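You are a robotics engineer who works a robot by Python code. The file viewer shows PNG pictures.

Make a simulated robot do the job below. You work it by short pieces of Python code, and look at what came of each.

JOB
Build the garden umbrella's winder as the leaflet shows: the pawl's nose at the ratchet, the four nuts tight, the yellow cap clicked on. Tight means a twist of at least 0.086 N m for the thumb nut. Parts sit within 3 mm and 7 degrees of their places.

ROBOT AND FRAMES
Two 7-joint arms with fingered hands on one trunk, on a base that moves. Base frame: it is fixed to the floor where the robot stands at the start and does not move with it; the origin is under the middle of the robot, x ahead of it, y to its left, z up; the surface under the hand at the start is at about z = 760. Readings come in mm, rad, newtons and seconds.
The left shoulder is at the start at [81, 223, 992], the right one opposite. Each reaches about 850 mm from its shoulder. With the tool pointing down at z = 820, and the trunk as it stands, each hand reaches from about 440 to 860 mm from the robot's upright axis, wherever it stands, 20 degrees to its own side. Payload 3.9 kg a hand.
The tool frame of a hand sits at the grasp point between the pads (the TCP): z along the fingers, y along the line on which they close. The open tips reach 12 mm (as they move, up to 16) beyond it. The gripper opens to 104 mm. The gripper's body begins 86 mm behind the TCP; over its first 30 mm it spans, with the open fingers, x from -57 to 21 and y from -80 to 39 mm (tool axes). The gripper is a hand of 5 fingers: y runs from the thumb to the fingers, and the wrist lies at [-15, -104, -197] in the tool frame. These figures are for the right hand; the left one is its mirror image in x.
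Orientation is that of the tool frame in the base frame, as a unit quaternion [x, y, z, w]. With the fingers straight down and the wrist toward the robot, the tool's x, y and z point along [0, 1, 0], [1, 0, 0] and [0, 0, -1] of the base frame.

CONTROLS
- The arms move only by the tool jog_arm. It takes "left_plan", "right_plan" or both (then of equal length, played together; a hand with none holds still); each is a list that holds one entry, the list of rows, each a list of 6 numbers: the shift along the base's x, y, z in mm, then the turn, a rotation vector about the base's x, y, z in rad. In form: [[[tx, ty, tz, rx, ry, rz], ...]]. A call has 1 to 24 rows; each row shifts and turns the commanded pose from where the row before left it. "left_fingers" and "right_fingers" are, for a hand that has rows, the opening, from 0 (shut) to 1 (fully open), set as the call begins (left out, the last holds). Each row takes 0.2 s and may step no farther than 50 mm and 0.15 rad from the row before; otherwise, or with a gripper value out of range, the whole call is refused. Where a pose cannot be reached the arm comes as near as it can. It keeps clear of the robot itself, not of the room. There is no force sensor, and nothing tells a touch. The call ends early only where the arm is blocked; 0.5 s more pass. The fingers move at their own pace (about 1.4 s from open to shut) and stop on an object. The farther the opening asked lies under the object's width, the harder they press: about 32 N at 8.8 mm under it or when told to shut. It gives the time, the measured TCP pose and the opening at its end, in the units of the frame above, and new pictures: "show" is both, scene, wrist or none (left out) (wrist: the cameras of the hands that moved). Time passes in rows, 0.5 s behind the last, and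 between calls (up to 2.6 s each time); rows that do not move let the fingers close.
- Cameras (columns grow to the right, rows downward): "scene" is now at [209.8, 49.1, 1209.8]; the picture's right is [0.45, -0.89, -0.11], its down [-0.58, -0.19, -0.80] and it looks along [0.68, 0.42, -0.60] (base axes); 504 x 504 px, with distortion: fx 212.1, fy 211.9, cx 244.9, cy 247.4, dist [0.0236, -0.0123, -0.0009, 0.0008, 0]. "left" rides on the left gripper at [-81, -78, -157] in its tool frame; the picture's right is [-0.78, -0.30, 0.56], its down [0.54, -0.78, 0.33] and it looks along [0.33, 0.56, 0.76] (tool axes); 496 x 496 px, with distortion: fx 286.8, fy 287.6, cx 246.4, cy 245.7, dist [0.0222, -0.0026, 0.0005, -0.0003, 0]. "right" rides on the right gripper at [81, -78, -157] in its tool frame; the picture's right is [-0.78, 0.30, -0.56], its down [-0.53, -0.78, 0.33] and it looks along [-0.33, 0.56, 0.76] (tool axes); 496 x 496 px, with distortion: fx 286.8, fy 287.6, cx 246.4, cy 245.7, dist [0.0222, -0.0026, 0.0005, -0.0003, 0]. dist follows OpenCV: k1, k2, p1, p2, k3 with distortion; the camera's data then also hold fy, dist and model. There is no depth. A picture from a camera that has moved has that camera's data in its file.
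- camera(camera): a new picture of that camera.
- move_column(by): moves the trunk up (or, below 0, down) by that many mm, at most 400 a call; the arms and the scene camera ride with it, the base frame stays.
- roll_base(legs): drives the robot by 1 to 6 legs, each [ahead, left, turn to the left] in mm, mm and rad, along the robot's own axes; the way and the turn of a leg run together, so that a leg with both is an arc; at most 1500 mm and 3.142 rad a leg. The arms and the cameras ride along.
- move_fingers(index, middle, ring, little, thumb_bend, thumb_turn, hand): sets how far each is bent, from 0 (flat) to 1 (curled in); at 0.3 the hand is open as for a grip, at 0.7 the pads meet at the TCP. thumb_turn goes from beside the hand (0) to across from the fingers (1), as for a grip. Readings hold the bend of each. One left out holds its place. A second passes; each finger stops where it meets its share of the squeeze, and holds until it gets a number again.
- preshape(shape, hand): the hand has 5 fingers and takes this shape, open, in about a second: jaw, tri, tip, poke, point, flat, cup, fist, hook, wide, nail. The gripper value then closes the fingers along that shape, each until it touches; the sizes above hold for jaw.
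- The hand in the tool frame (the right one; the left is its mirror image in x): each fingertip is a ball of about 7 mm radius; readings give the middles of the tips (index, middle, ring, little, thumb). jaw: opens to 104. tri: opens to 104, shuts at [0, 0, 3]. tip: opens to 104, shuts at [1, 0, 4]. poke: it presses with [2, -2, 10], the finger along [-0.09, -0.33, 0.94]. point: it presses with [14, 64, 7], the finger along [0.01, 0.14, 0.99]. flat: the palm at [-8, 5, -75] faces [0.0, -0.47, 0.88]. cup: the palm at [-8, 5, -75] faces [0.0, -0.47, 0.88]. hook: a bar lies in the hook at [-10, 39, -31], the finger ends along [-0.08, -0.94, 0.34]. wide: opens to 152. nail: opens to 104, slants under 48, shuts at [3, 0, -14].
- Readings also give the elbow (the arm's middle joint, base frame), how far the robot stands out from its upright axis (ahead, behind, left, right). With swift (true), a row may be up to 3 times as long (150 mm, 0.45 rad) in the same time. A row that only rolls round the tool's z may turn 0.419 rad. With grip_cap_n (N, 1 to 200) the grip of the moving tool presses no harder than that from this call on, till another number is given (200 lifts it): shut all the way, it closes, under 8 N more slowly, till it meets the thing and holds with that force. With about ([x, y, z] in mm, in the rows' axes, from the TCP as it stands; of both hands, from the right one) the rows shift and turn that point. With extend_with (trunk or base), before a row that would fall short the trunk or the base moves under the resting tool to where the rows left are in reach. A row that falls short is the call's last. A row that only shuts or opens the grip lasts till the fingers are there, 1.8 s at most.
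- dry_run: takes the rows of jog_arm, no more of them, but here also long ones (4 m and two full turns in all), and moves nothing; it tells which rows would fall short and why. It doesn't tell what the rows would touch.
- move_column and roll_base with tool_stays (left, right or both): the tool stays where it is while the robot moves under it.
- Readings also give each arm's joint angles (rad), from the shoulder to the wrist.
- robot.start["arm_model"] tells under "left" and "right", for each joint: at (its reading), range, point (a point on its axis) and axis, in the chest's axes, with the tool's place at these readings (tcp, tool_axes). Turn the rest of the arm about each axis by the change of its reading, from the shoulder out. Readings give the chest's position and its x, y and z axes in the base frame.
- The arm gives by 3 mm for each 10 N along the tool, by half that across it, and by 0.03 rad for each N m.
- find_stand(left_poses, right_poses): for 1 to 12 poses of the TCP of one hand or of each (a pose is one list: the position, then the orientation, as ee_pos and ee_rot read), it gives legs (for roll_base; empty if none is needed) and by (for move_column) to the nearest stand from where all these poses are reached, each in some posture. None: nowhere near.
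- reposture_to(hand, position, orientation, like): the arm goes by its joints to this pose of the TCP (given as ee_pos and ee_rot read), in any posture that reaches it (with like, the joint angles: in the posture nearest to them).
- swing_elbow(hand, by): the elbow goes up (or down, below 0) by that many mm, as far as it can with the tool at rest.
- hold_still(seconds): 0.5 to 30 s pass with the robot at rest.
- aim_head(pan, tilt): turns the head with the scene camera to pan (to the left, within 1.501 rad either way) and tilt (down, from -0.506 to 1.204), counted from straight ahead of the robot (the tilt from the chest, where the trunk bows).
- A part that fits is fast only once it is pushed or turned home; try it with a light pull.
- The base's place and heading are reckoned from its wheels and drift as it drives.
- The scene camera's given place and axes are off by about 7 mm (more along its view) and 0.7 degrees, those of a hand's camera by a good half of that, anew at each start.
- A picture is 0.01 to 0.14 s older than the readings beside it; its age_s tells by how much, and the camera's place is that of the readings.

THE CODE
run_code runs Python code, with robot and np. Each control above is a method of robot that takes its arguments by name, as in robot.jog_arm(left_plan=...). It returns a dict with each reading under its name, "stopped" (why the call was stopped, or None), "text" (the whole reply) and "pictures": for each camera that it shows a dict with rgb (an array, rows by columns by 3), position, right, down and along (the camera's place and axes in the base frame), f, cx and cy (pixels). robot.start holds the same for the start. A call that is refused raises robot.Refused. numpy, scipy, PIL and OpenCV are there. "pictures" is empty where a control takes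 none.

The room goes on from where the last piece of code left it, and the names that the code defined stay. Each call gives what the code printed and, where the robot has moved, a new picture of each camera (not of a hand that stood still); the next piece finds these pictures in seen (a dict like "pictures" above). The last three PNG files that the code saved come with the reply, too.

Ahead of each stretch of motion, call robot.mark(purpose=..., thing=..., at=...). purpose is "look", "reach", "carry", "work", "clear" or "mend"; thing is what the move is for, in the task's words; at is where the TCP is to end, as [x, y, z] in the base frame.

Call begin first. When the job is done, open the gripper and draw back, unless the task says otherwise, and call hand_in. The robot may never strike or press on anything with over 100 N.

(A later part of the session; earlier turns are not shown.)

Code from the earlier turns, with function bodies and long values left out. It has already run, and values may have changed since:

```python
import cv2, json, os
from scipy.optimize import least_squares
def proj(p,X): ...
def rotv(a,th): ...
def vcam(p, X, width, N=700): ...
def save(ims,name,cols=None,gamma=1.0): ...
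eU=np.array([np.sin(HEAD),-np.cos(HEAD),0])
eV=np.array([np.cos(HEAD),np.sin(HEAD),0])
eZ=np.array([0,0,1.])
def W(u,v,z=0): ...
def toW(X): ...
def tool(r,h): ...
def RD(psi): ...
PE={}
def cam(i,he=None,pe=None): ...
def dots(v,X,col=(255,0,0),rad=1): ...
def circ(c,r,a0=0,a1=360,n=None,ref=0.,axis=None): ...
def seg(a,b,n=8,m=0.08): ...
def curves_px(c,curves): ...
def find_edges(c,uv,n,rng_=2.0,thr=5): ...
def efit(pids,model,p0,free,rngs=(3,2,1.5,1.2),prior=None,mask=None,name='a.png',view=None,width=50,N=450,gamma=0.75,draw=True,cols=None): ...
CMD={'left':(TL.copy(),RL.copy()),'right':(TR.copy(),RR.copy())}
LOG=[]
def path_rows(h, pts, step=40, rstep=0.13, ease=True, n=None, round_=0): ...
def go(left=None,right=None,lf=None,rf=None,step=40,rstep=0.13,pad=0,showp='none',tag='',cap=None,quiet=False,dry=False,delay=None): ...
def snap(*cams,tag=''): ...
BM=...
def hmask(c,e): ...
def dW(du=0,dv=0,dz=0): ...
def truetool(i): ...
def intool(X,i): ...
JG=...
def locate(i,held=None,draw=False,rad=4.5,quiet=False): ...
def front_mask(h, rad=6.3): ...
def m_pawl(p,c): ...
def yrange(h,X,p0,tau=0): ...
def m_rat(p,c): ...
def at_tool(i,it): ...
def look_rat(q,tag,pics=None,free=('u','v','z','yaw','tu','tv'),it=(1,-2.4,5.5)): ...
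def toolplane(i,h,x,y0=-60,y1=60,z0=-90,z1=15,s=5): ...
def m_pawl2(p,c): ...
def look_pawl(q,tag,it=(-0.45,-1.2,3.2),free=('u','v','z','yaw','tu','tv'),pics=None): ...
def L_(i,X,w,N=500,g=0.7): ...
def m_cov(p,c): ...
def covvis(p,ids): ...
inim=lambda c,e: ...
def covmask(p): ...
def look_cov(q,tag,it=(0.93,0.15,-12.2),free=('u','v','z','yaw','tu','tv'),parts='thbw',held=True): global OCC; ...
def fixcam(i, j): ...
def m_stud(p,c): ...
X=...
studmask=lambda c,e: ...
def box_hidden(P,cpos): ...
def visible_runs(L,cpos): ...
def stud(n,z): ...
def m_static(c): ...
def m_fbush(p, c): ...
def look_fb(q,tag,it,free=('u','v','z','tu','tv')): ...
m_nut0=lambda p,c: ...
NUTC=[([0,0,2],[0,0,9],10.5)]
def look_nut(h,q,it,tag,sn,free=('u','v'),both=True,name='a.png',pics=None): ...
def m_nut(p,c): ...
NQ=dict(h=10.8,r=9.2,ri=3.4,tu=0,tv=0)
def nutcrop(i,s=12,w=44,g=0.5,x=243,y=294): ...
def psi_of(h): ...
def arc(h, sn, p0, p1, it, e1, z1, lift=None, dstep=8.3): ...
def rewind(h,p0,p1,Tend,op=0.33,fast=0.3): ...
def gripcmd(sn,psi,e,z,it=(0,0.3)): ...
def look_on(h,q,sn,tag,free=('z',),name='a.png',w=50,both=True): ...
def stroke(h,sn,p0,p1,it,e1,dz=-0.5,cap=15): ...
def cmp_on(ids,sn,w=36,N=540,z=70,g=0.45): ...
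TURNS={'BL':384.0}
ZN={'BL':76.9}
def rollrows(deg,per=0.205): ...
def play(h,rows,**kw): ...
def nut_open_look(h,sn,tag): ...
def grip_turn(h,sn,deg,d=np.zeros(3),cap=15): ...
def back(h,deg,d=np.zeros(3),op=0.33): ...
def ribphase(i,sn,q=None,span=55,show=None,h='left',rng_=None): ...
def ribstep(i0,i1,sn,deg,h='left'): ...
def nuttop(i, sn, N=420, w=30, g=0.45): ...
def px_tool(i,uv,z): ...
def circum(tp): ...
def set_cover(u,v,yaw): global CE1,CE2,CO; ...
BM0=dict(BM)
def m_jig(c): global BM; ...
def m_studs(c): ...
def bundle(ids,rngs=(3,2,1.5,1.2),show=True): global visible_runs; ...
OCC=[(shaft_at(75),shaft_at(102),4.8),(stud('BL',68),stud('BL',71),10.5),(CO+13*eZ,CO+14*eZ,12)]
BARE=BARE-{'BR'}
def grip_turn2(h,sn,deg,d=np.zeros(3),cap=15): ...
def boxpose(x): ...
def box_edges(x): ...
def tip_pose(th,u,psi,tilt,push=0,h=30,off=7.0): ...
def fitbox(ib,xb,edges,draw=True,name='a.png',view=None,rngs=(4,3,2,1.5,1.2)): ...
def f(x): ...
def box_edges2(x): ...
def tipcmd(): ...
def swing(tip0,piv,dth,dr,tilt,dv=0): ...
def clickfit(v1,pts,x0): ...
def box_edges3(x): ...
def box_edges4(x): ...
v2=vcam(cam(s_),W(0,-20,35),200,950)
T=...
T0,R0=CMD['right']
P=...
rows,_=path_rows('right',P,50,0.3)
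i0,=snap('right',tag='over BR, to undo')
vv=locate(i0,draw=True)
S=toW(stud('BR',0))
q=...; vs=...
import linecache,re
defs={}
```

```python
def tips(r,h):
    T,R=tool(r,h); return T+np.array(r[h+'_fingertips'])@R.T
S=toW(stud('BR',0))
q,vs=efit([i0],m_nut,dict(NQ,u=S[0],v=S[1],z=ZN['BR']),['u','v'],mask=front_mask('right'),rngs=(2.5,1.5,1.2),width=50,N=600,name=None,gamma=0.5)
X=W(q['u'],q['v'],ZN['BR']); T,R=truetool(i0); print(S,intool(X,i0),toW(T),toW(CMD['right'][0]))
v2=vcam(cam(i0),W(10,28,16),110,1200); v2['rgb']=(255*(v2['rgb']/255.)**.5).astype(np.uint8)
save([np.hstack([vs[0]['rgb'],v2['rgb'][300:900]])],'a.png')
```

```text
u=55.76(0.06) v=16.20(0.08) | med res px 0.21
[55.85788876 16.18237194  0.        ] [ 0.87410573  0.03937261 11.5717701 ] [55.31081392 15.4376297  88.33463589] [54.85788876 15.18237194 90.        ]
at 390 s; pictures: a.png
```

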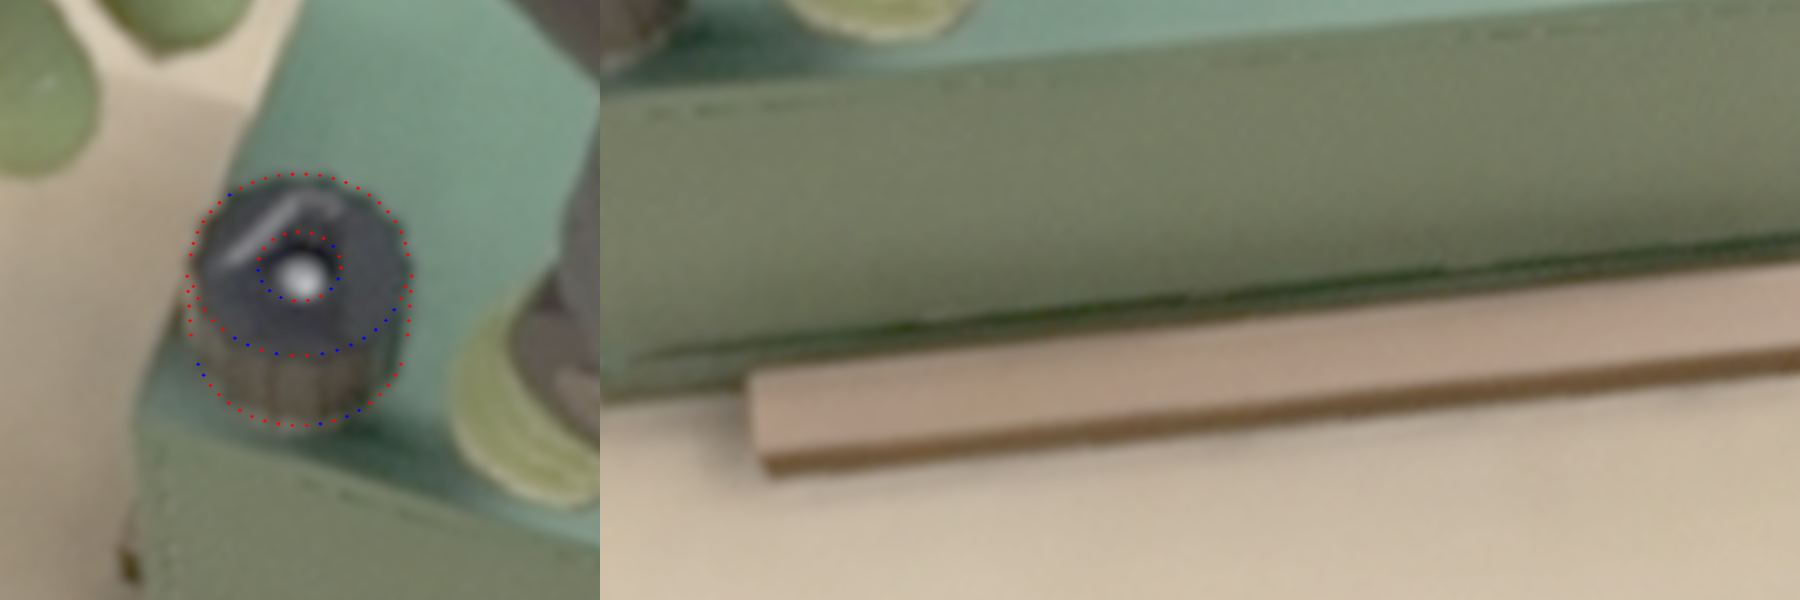

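```python
def turn(h,sn,deg,d=None,cap=15,per=0.2095):
    # deg>0: clockwise (on), deg<0: off
    s=np.sign(deg); rows=([list(d)+[0,0,0]] if d is not None else [])+rollrows(-s*5,0.03)+rollrows(-(deg-5*s),per)
    if len(rows)>24: rows=rows[:-len(rollrows(-(deg-5*s),per))]; rows+=rollrows(-(deg-5*s),np.radians(abs(deg-5*s))/(24-len(rows))+1e-6)
    r=play(h,rows,**{h+'_fingers':0.0},grip_cap_n=cap); TURNS[sn]+=deg-2*s; ZN[sn]-=deg/360*1.0; print('  circum',circum(r[h+'_fingertips']),'turns',TURNS[sn]); return r
def rewind(h,deg,d=np.zeros(3),op=0.31,lift=7.0):
    # open, rise clear of the cover, roll back, come down again
    rows=[[0,0,2.0,0,0,0],[0,0,lift-2.0,0,0,0]]+rollrows(deg,0.3)+[list(np.asarray(d)+[0,0,-lift*0.6])+[0,0,0],[0,0,-lift*0.4,0,0,0]]
    return play(h,rows,**{h+'_fingers':op})
d=X-T; d[2]=0; robot.mark(purpose='mend',thing='the second thumb nut',at=[float(x) for x in CMD['right'][0]+d+dW(0,0,-11.4)])
r=go(right=[(CMD['right'][0]+d+dW(0,0,-11.4),None)],step=4,quiet=True)
r=turn('right','BR',-250)
b,=snap('right',tag='BR undo 1'); locate(b,('right',NUTC)); print(toW(truetool(b)[0]),toW(CMD['right'][0]))
save([nutcrop(b,x=240,y=300)]+cmp_on([b],'BR',N=528),'a.png')
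```

```text
right t 396.1 psi 135.0 err [ 0.9  1.7 -1.4] rot [12.  8.  6.] tips [[8.8, 10.8, 3.9], [-10.1, 9.9, 3.0], [-0.3, -14.4, 3.3]] None
  circum [-0.2  0.2 13.8] turns 194.0
pic 286 right BR undo 1
locate 286 right [-1.4  0.1 -0.2  0.2 -0.  -2.1] n 107 score 0.56 med px 0.23
[55.96403696 16.25142516 77.00990037] [55.31124985 15.94640848 78.6       ]
at 396 s; pictures: scene, right, a.png
```

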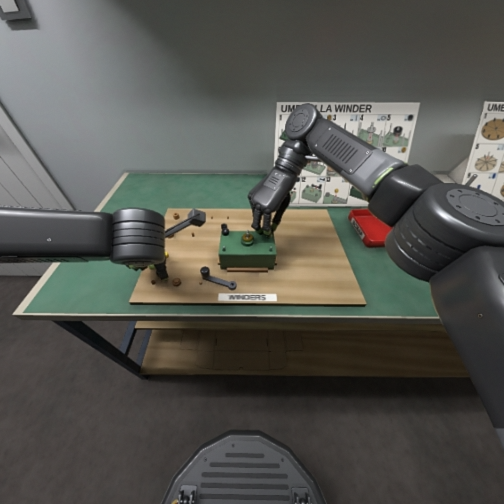

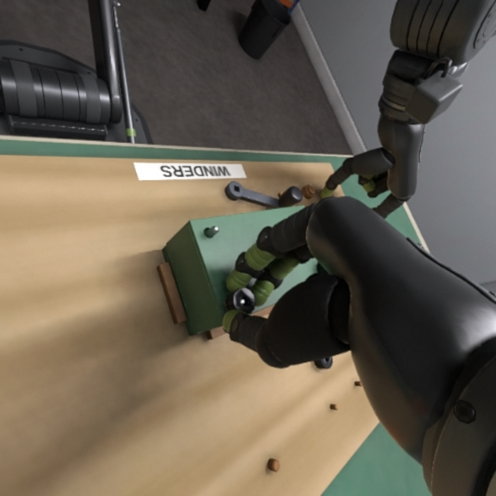

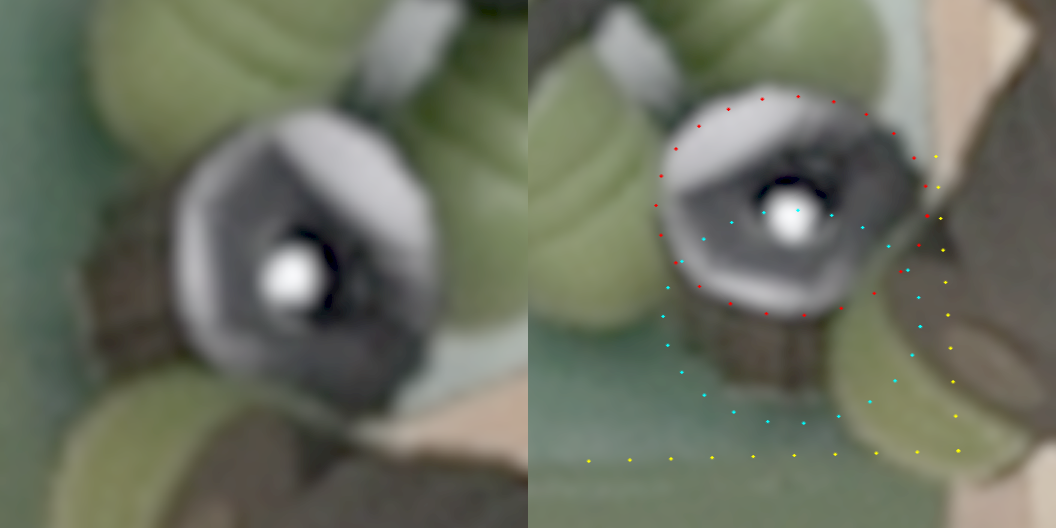

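```python
r=rewind('right',-250,dW(0,0,0.6))
i1,d,v=nut_open_look('right','BR','BR undo open'); print(toW(truetool(i1)[0]))
d[2]=0; assert np.linalg.norm(d)<2.5
r=turn('right','BR',-250,d*0.5)
b,=snap('right',tag='BR undo 2'); locate(b,('right',NUTC)); print(toW(truetool(b)[0]),toW(CMD['right'][0]))
save([cv2.resize(v['rgb'],(528,528)),nutcrop(b,x=240,y=300)]+cmp_on([b],'BR',N=528),'a.png')
```

```text
right t 401.0 psi -115.0 err [ 0.5  0.2 -0.7] rot [-4.  1.  3.] tips [[7.9, 23.0, 4.1], [-8.9, 23.2, 4.1], [0.5, -24.8, 3.2]] None
pic 287 right BR undo open
u=55.77(0.06) v=16.18(0.09) | med res px 0.23
nut in tool [ 0.3 -0.4 -0.2] correction [-0.4  0.5  1.1]
[56.0265352  15.77167557 77.29728299]
right t 407.3 psi 135.0 err [ 0.4  0.2 -0.2] rot [11.  5. -3.] tips [[8.4, 11.3, 3.6], [-9.4, 8.1, 3.2], [-0.9, -14.5, 1.9]] None
  circum [ 1.3 -0.3 13.6] turns -54.0
pic 288 right BR undo 2
locate 288 right [-0.6  0.1 -0.7  0.9  1.  -1.2] n 110 score 0.57 med px 0.22
[55.33022324 15.81030893 78.29775585] [55.09212273 16.18956413 79.2       ]
at 407 s; pictures: scene, a.png
```

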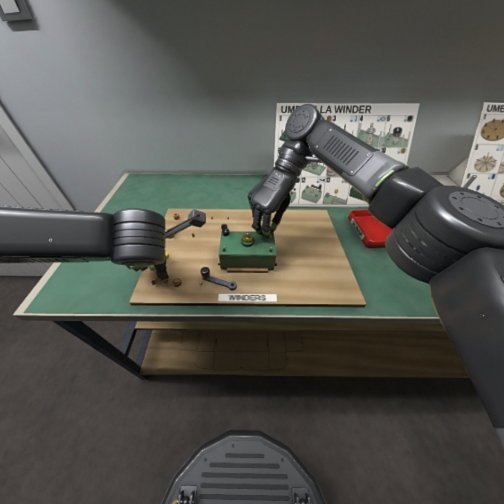

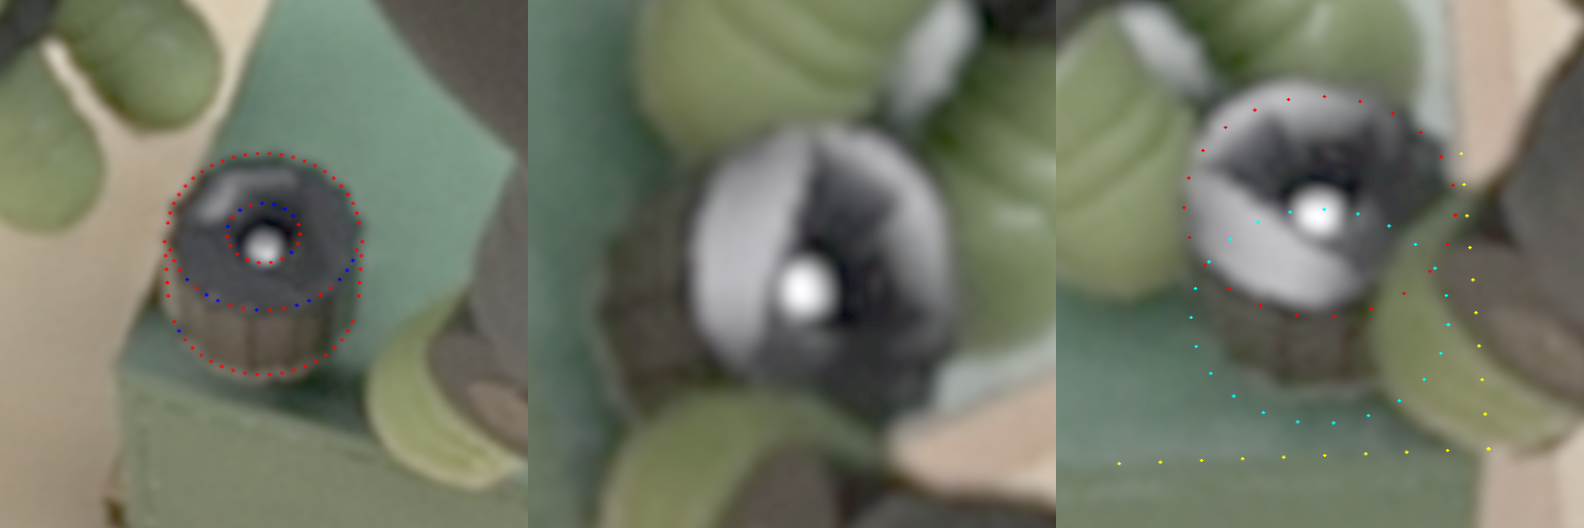

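```python
r=play('right',[[0,0,0,0,0,0.1]]+[[0,0,1.3,0,0,0]]*3)
b,=snap('right',tag='BR lift test'); vv=locate(b,('right',NUTC),draw=True); print(toW(truetool(b)[0]),toW(CMD['right'][0]))
save([nutcrop(288,x=240,y=300),nutcrop(b,x=240,y=300),cv2.resize(vv['rgb'],(528,528),interpolation=cv2.INTER_AREA)],'a.png')
```

```text
right t 408.4 psi 140.7 err [ 0.2 -0.5 -1.4] rot [2. 5. 3.] tips [[8.5, 12.4, 3.9], [-10.4, 8.1, 3.5], [0.2, -13.9, 2.1]] None
pic 289 right BR lift test
locate 289 right [-0.2  0.5 -3.2  1.6  0.6  0.2] n 98 score 0.40 med px 0.28
[54.81732759 15.63312026 78.50901858] [55.09212273 16.18956413 83.1       ]
at 408 s; pictures: scene, right, a.png
```

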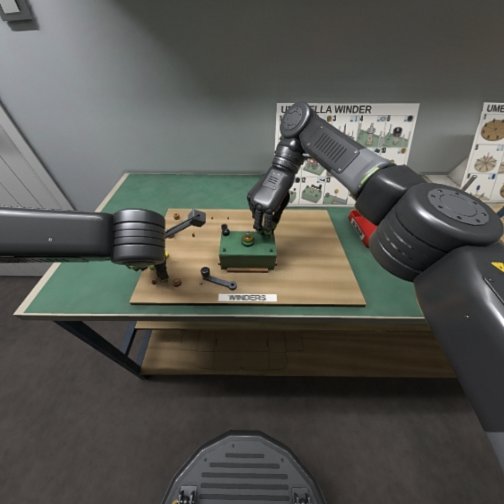

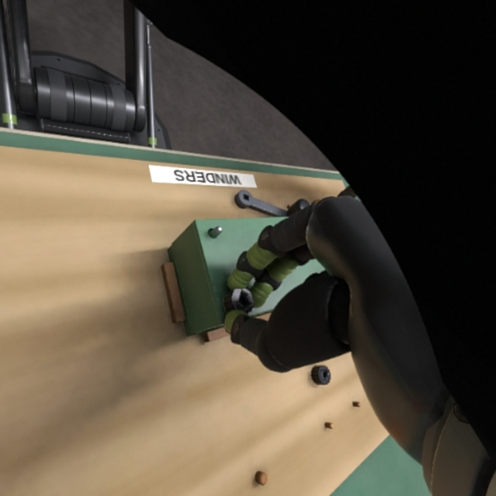

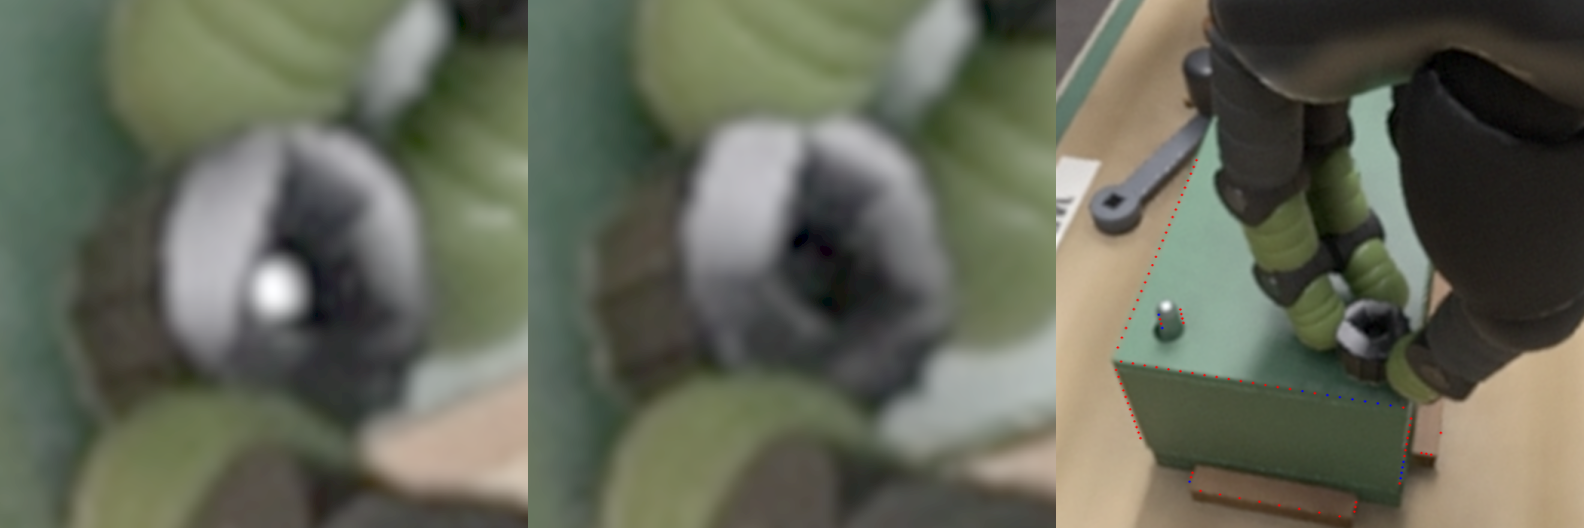

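```python
print([(round(r_['t'],1),round(np.degrees(np.arctan2(-(R[:,1]@eU),R[:,1]@eV))),toW(T).round(1).tolist(),(toW(tool(r_,h)[0])-toW(T)).round(1).tolist()) for h,(T,R),r_ in LOG if h=='left' and 285<r_['t']<349])
print(yrange('left',stud('BL',78),0,0))
```

```text
[(289.4, 90, [-51.6, 14.2, 77.0], [0.6, 1.5, 1.6]), (290.8, 90, [-51.6, 14.2, 77.0], [-0.1, 2.0, 1.8]), (296.0, -114, [-53.3, 14.8, 76.0], [0.5, 2.2, 1.8]), (300.6, 90, [-51.3, 14.2, 76.7], [-0.3, 1.2, 3.5]), (305.6, -132, [-51.8, 16.1, 75.6], [-2.1, 3.0, 3.4]), (310.4, 96, [-51.8, 16.1, 75.3], [-1.1, 0.4, 3.6]), (316.6, -132, [-51.5, 15.8, 75.0], [-1.2, 0.4, 3.4]), (321.7, 96, [-51.5, 15.8, 74.7], [-0.2, 1.7, 3.9]), (324.3, 96, [-52.1, 15.7, 74.3], [0.4, 1.6, 3.2]), (326.1, 20, [-52.1, 15.7, 74.3], [0.7, 1.1, 2.3]), (328.0, -56, [-52.1, 15.7, 74.3], [1.0, 0.3, 2.6]), (329.8, -132, [-52.1, 15.7, 74.3], [-1.3, 1.1, 4.2]), (334.6, 96, [-52.1, 15.7, 74.1], [-0.9, 1.1, 4.6]), (335.9, 96, [-50.7, 16.3, 73.9], [0.9, 0.1, 2.5]), (337.9, 20, [-50.7, 16.3, 73.9], [-0.8, 1.3, 3.4]), (339.0, 0, [-50.7, 16.3, 73.9], [-2.0, 2.2, 2.8]), (340.2, -20, [-50.7, 16.3, 73.9], [-2.9, 2.9, 4.2]), (342.9, 40, [-50.7, 16.3, 74.4], [-0.2, 2.0, 2.5]), (344.2, 40, [-50.2, 14.7, 75.3], [-0.8, 2.3, 2.9]), (345.5, 18, [-50.2, 14.7, 75.3], [-2.0, 1.8, 0.7]), (346.6, -4, [-50.2, 14.7, 75.3], [-1.8, 1.9, 0.3]), (348.4, -4, [-50.2, 14.7, 75.3], [-0.2, 2.9, 2.8])]
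[-147, 117]
at 408 s; pictures: none, as the robot has not moved
```

```python
T0,R0=CMD['right']; S=toW(stud('BL',0))
PR=[(T0+dW(0,0,13),None),(W(100,30,102),RD(115)),(W(170,55,80),RD(90)),(W(205,70,50),RD(78))]
TLc=CMD['left'][0]
PL=[(TLc+dW(0,0,25),None),(W(-170,-40,85),RD(5)),(W(-110,-5,102),RD(-55)),(W(S[0]-6,S[1]-2,96),RD(-115)),(W(S[0],S[1]-1.5,87),RD(-138))]
robot.mark(purpose='mend',thing='the first thumb nut',at=[float(x) for x in PL[-1][0]])
r=go(left=PL,right=PR,step={'right':[4.5,25,30,25],'left':[13,30,30,30,30]},rstep=0.149)
a,b=snap('left','right',tag='over BL, to undo')
OCC[:]=[OCC[0],OCC[1],OCC[3]]; BARE.add('BR')
locate(a); locate(b,('right',NUTC)); bundle([a,b])
```

```text
STOPPED stopped in row 14 (right hand): the arm was blocked; the commanded pose is now the measured one
t: 411.6
left_ee_pos: [547.7, 410.4, 865.9]
left_ee_rot: [0.846, 0.533, 0.001, 0.001]
left_gripper_width: 37.2
left_shape: tri
left_bend: [0.57, 0.57, 0.95, 0.96, 0.55, 1.0]
left_fingertips: [[-8.4, 23.3, 4.0], [8.7, 25.9, 3.6], [25.3, -7.2, -55.1], [36.7, -8.4, -62.3], [0.0, -25.1, 2.6]]
left_joint angles: [2.194, 0.812, -1.82, 1.848, 1.511, -0.939, 0.522]
left_elbow: [244.6, 686.4, 1069.8]
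right
left t 411.6 W [-129.8  -15.3   97.9] psi -33.6 tilt 0.2 w 37.2 q [2.194, 0.812, -1.82, 1.848, 1.511, -0.939, 0.522] stopped stopped in row 14 (right hand): the arm was blocked; the commanded pose is now the measured one
   err(meas-cmd) uvz [-77.7 -29.5  10.9] rot mrad [-3.000e+00 -1.000e+00  1.822e+03] tips [[-8.4, 23.3, 4.0], [8.7, 25.9, 3.6], [0.0, -25.1, 2.6]]
right t 411.6 W [202.2  72.   72.6] psi 77.7 tilt 2.8 w 3.0 q [1.866, 0.637, -1.494, 0.998, 2.136, -1.302, -1.045] stopped stopped in row 14 (right hand): the arm was blocked; the commanded pose is now the measured one
   err(meas-cmd) uvz [-2.8  2.  22.6] rot mrad [48.  4. -5.] tips [[8.3, 3.6, 1.1], [-9.6, -2.7, -0.6], [0.9, 3.7, -2.6]]
pic 290 left over BL, to undo
pic 291 right over BL, to undo
locate 290 left [ 1.   0.3  0.4  0.4 -1.  -0.8] n 225 score 0.11 med px 0.06
locate 291 right [ 1.9  1.7  2.4  1.7 -0.1 -1.5] n 218 score 0.06 med px 0.21
cover [  3.96 -12.15   0.23] base [  2.36 -13.97   0.16] was [  1.76 -12.3    0.5    2.   -11.1    0.3 ]
290 [-1.4  0.   0.  -0.3 -0.1  0.3]
291 [-1.7 -0.2 -0.4 -0.5 -0.4  1.3]
at 412 s; pictures: scene, right, left, b.png
```

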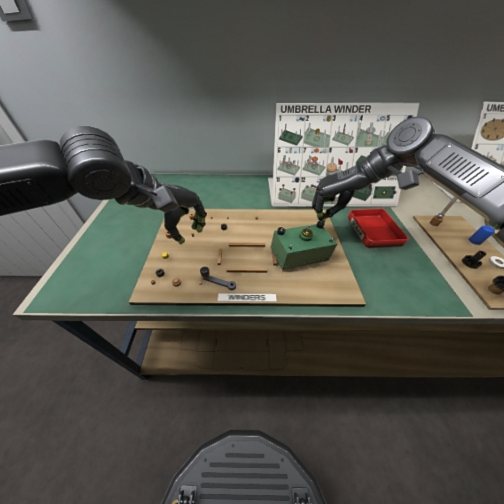

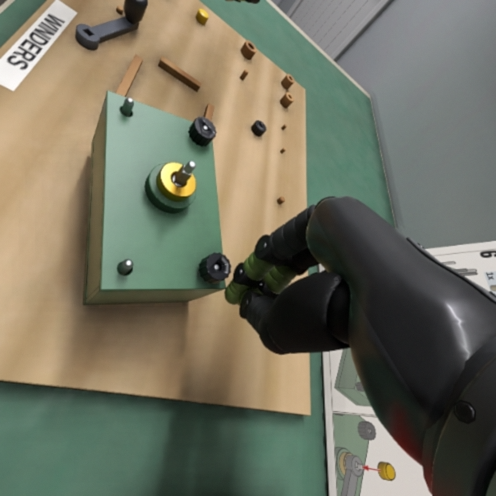

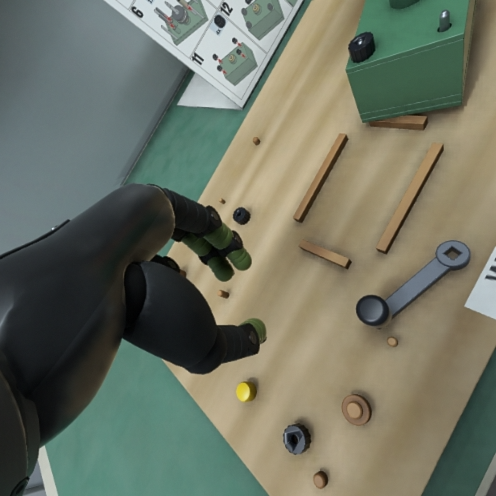

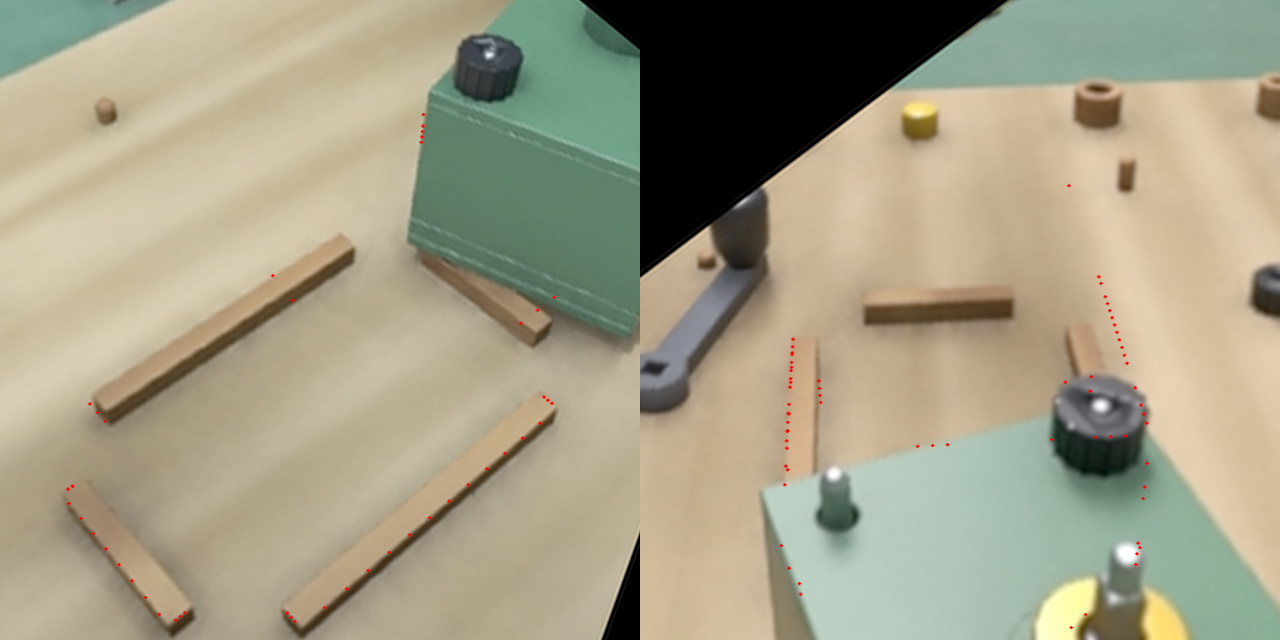

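```python
for h in ('left','right'): CMD[h]=tool(r,h)
print(r['text'][400:1800])
PE[290]=np.zeros(6); PE[291]=np.zeros(6); s_,=snap('scene',tag='out of jig')
v1=vcam(cam(291),W(145,30,45),215,1000); v1['rgb']=(255*(v1['rgb']/255.)**.7).astype(np.uint8)
v2=vcam(cam(290),W(100,5,35),170,900); v2['rgb']=(255*(v2['rgb']/255.)**.7).astype(np.uint8)
save([v1],'a.png'); save([v2],'b.png'); v3=vcam(cam(s_),W(120,20,40),300,900); save([v3],'c.png')
```

```text
_ee_pos: [680.5, 93.8, 840.6]
right_ee_rot: [0.037, 0.999, 0.024, -0.003]
right_gripper_width: 3.0
right_shape: tri
right_bend: [0.72, 0.74, 1.0, 1.0, 0.73, 1.0]
right_fingertips: [[8.3, 3.6, 1.1], [-9.6, -2.7, -0.6], [-25.0, -3.2, -65.1], [-37.1, -5.2, -71.0], [0.9, 3.7, -2.6]]
right_joint angles: [1.866, 0.637, -1.494, 0.998, 2.136, -1.302, -1.045]
right_elbow: [410.2, -148.1, 1006.6]
left joints allow a turn about the tool's z of: [2.793, -2.967]
right joints allow a turn about the tool's z of: [3.491, -0.524]
trunk travel left (down, up): [-125.0, 267.0]
robot x, y, heading: [2.5, 199.7, 0.143]
stands out: [722.0, 439.0, 519.0, 466.0]
chest position: [47.3, 207.1, 1000.2]
chest axes: [[0.9579, 0.1342, -0.2538], [-0.1387, 0.9903, 0.0003], [0.2514, 0.035, 0.9673]]
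head pan, tilt: [0.002, 0.548]
stopped in row 14 (right hand): the arm was blocked; the commanded pose is now the measured one
pic 292 scene out of jig
at 412 s; pictures: a.png, b.png, c.png
```

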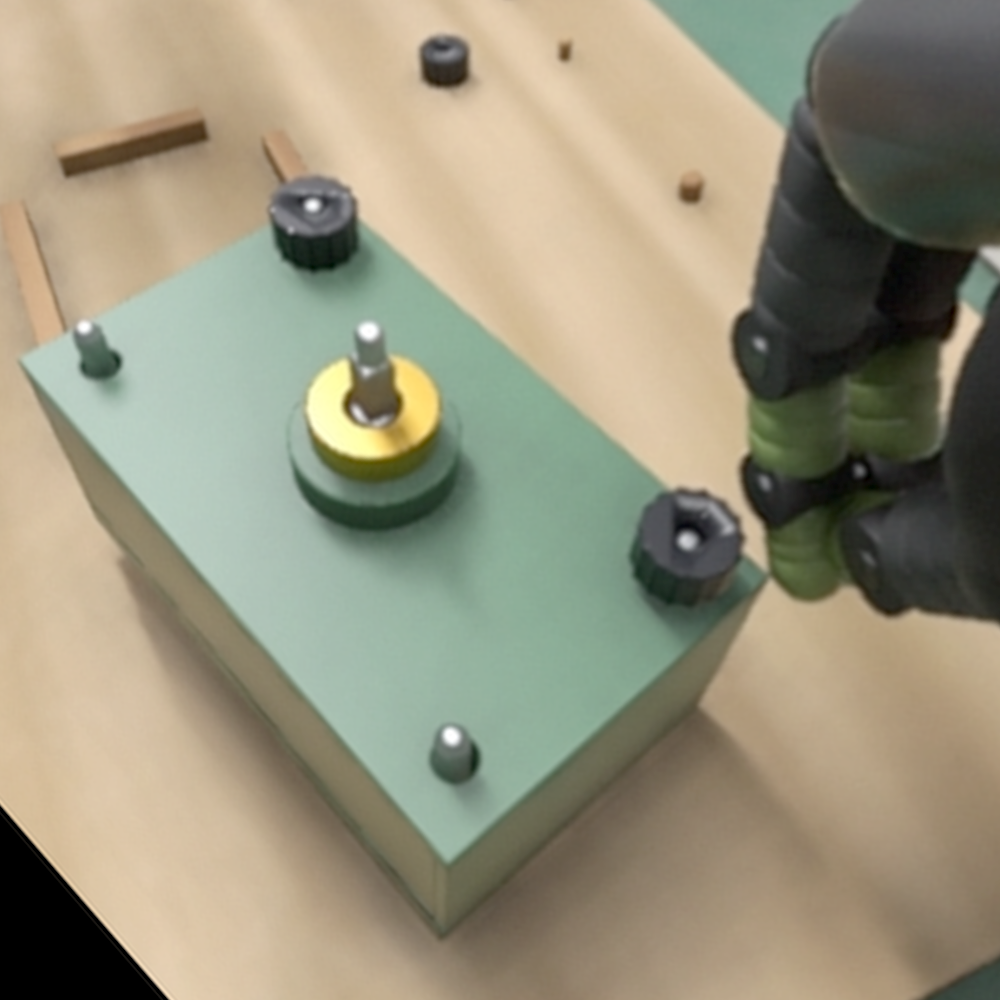

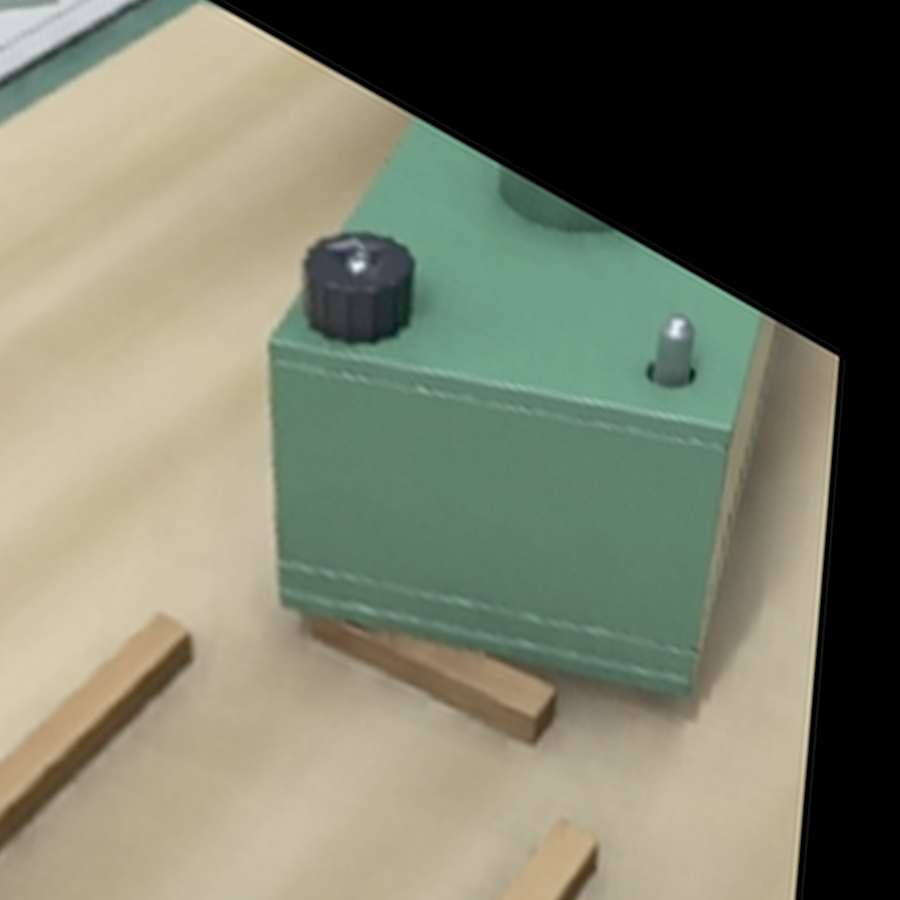

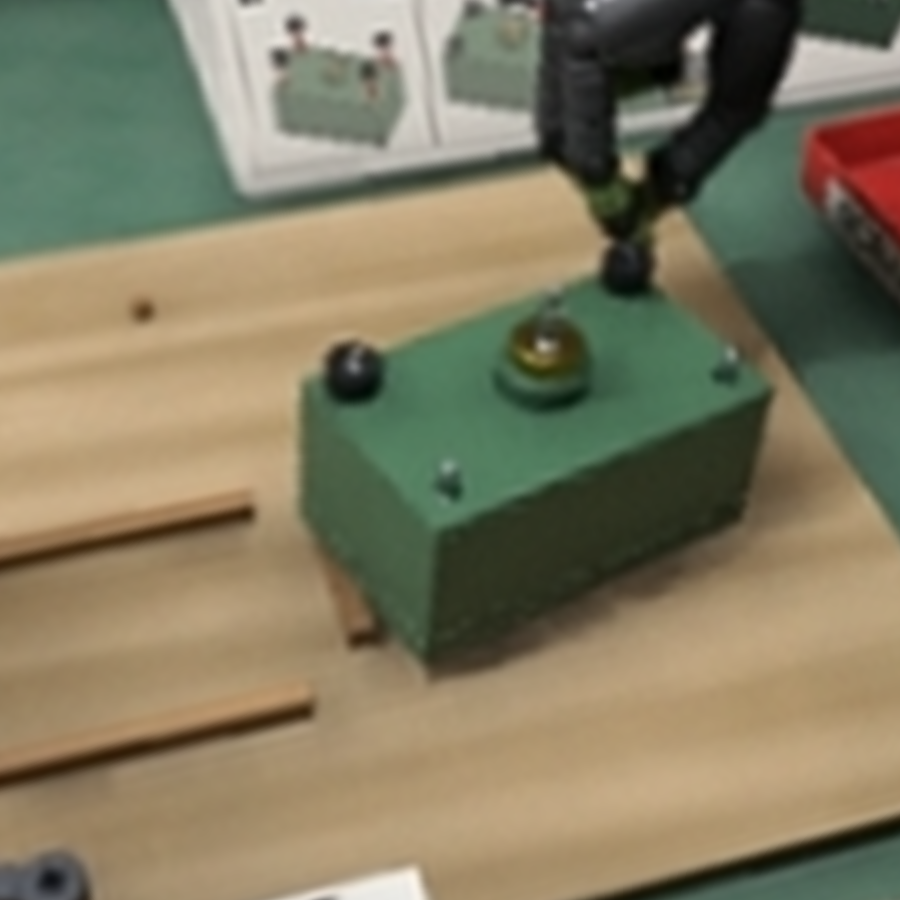

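```python
def bpose(x):
    # x: u,v,z of the base's bottom centre; yaw; tilt about its long axis; tilt about its short axis (deg)
    R=rotv(eZ,np.radians(x[3]))@rotv(eU,np.radians(x[4]))@rotv(eV,np.radians(x[5])); o=W(x[0],x[1],x[2])
    return lambda a,b,z: o+R@(a*eU+b*eV+(z-5.0)*eZ)
cl=[(v1,(-65.9,-38.9,63.9),(20,360)),(v1,(65.9,-38.9,63.9),(449,866)),(v1,(65.9,38.9,63.9),(766,577)),(v1,(65.7,-38.8,5),(442,937)),(v1,(65.7,38.8,5),(697,708)),
    (v2,(-65.9,38.9,63.9),(271,342)),(v2,(-65.9,-38.9,63.9),(730,426)),(v2,(-65.7,38.8,5),(281,604)),(v2,(-65.7,-38.8,5),(689,696))]
def f_(x):
    F=bpose(x); return np.concatenate([proj(v_,F(*p_)[None])[0]-q_ for v_,p_,q_ in cl])/3
xb=least_squares(f_,[138,15,9,15,0,3]).x; print(xb.round(2),f_(xb).round(1))
def jig_all(c):
    p=JG; q=dict(u=BM0['u']+p['ju'],v=BM0['v']+p['jv'],yaw=BM0['yaw']+p['jyaw']); return m_jig(c)
def bedges(x,c,lower=True):
    F=bpose(x); A,B,Z=65.9,38.9,63.9; cp_=c['position']; cn=[(1,1),(-1,1),(-1,-1),(1,-1)]; nr=[(0,1),(-1,0),(0,-1),(1,0)]
    vis=[(cp_-F(cn[k][0]*A,cn[k][1]*B,30))@(F(nr[k][0],nr[k][1],5)-F(0,0,5))>3 for k in range(4)]; L=[]
    for k in range(4):
        a,b=cn[k],cn[(k+1)%4]
        L.append(seg(F(a[0]*A,a[1]*B,Z),F(b[0]*A,b[1]*B,Z),30 if k%2==0 else 18,0.04))
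        if vis[k]!=vis[k-1]: L.append(seg(F(a[0]*A,a[1]*B,Z),F(a[0]*A,a[1]*B,16),12,0.08))
        if vis[k] and lower: L.append(seg(F(a[0]*65.7,a[1]*38.8,5),F(b[0]*65.7,b[1]*38.8,5),20,0.05))
    return L
def hidden_by_box(x,P,cp_):
    F=bpose(x); o=F(0,0,5); R=np.stack([F(1,0,5)-o,F(0,1,5)-o,F(0,0,6)-o],1); p=(P-o)@R; c=(cp_-o)@R; d=c-p
    lo=np.array([-67,-40,-1.]); hi=np.array([67,40,60.]); t0=(lo-p)/d; t1=(hi-p)/d
    return np.minimum(t0,t1).max(1).clip(0)<np.maximum(t0,t1).min(1)
def fitasm(ids,xb,rngs=(3,2,1.5,1.2),sg=(5,5,5,5,5,5),width=200,N=800,lower=True,maskf=None,name='a.png'):
    y=np.r_[xb,np.zeros(6*len(ids))]; y0=y.copy(); sgs=np.r_[sg,np.tile([1,1,1,2,2,2.],len(ids))]
    for rg in rngs:
        E=[]
        for k,i in enumerate(ids):
            c=cam(i,pe=y[6+6*k:12+6*k]); Lb=bedges(y[:6],c,lower); Lj=m_jig(c); L=Lb+Lj; uv,n=curves_px(c,L); e,w=find_edges(c,uv,n,rg); P=np.vstack(L); nb=len(np.vstack(Lb))
            ok=np.ones(len(P),bool); ok[nb:]=~hidden_by_box(y[:6],P[nb:],c['position']); w=w*ok*inim(c,uv)*hmask(c,uv)
            if maskf: w=w*maskf(i,c,uv,P)
            E.append((c,e,n,w))
        def g_(z): return np.concatenate([(z-y0)/sgs]+[w*((proj(cam(i,pe=z[6+6*k:12+6*k]),np.vstack(bedges(z[:6],c,lower)+m_jig(c)))-e)*n).sum(1)/0.35 for k,(i,(c,e,n,w)) in enumerate(zip(ids,E))]) 
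        def g_(z,yy=y.copy()):
            out=[(z-y0)/sgs]
            for k,(i,(c,e,n,w)) in enumerate(zip(ids,E)):
                Pm=np.vstack(bedges(z[:6],c,lower)+m_jig(c))
                if len(Pm)!=len(w): out.append(np.full(len(w),10.)); continue
                out.append(w*((proj(cam(i,pe=z[6+6*k:12+6*k]),Pm)-e)*n).sum(1)/0.35)
            return np.concatenate(out)
        y=least_squares(g_,y,loss='cauchy').x
    print('asm',y[:6].round(2)); vs=[]
    for k,(i,(c,e,n,w)) in enumerate(zip(ids,E)):
        PE[i]=y[6+6*k:12+6*k]; print(' ',i,PE[i].round(1)); Pm=np.vstack(bedges(y[:6],c,lower)+m_jig(c)); v=vcam(cam(i),bpose(y[:6])(0,0,25)*0.7+0.3*W(2,-10,12),width,N); v['rgb']=(255*(v['rgb']/255.)**.7).astype(np.uint8); dots(v,Pm[w>0]); vs.append(v)
    if name: save(vs,name)
    return y[:6]
xa=fitasm([290,291],xb,width=270,N=900)
```

```text
[ 1.3882e+02  2.8200e+00  9.4300e+00  1.7750e+01 -1.0000e-01  4.6400e+00] [-1.5  1.3 -0.7  0.7  0.1  0.8  0.1  1.3  0.1 -2.1 -2.   0.5 -0.5 -0.3
 -0.5  0.7  0.2 -1.5]
asm [139.23   2.13   9.89  17.81   0.29   3.93]
  290 [-0.8  0.   0.2  0.3  7.7  0. ]
  291 [ -1.7   0.2   0.    0.8 -12.8   5. ]
at 412 s; pictures: a.png
```

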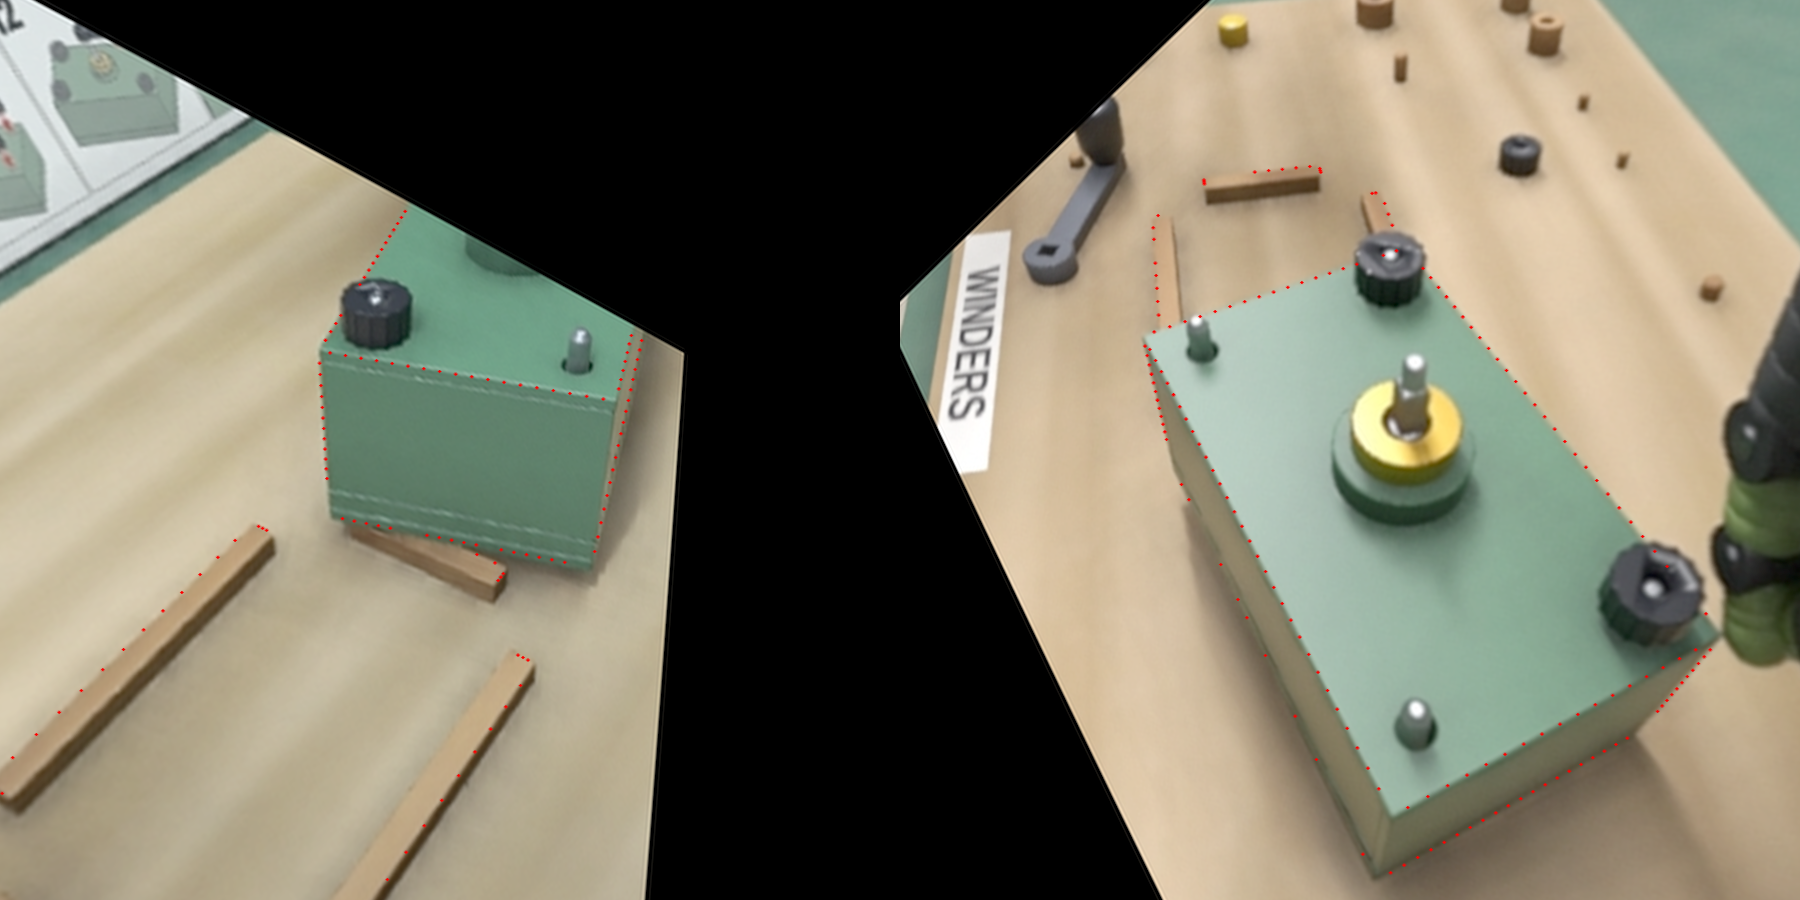

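```python
vs=[]
for i in (290,291):
    c=cam(i,pe=np.zeros(6))
    for X_,w_ in ((W(-66.5,104.1,11),40),(W(-207,-64.6,11),40),(W(-211,-8,11),40),(W(-30,-10,12),130)):
        v=vcam(c,X_,w_,480); v['rgb']=(255*(v['rgb']/255.)**.7).astype(np.uint8); p_=toW(X_)
        dots(v,circ(W(p_[0],p_[1],16),9,n=20) if w_<50 else np.vstack(m_jig(c))); vs.append(v)
save(vs,'a.png',4); print(JG,BM0['u'],BM0['v'],BM0['yaw'])
```

```text
{'zj': np.float64(12.62456665019), 'a': np.float64(49.87527586195728), 'b0': 40, 'b1': np.float64(47.46521943257284), 'c': np.float64(24.978451419959793), 'd0': 67, 'd1': np.float64(74.32553843302242), 'ju': np.float64(0.09567795642103183), 'jv': np.float64(0.14633149145207333), 'jyaw': np.float64(-0.052271772239499685)} 2.272330401164902 -10.180021344981448 0.471886334198962
at 412 s; pictures: a.png
```

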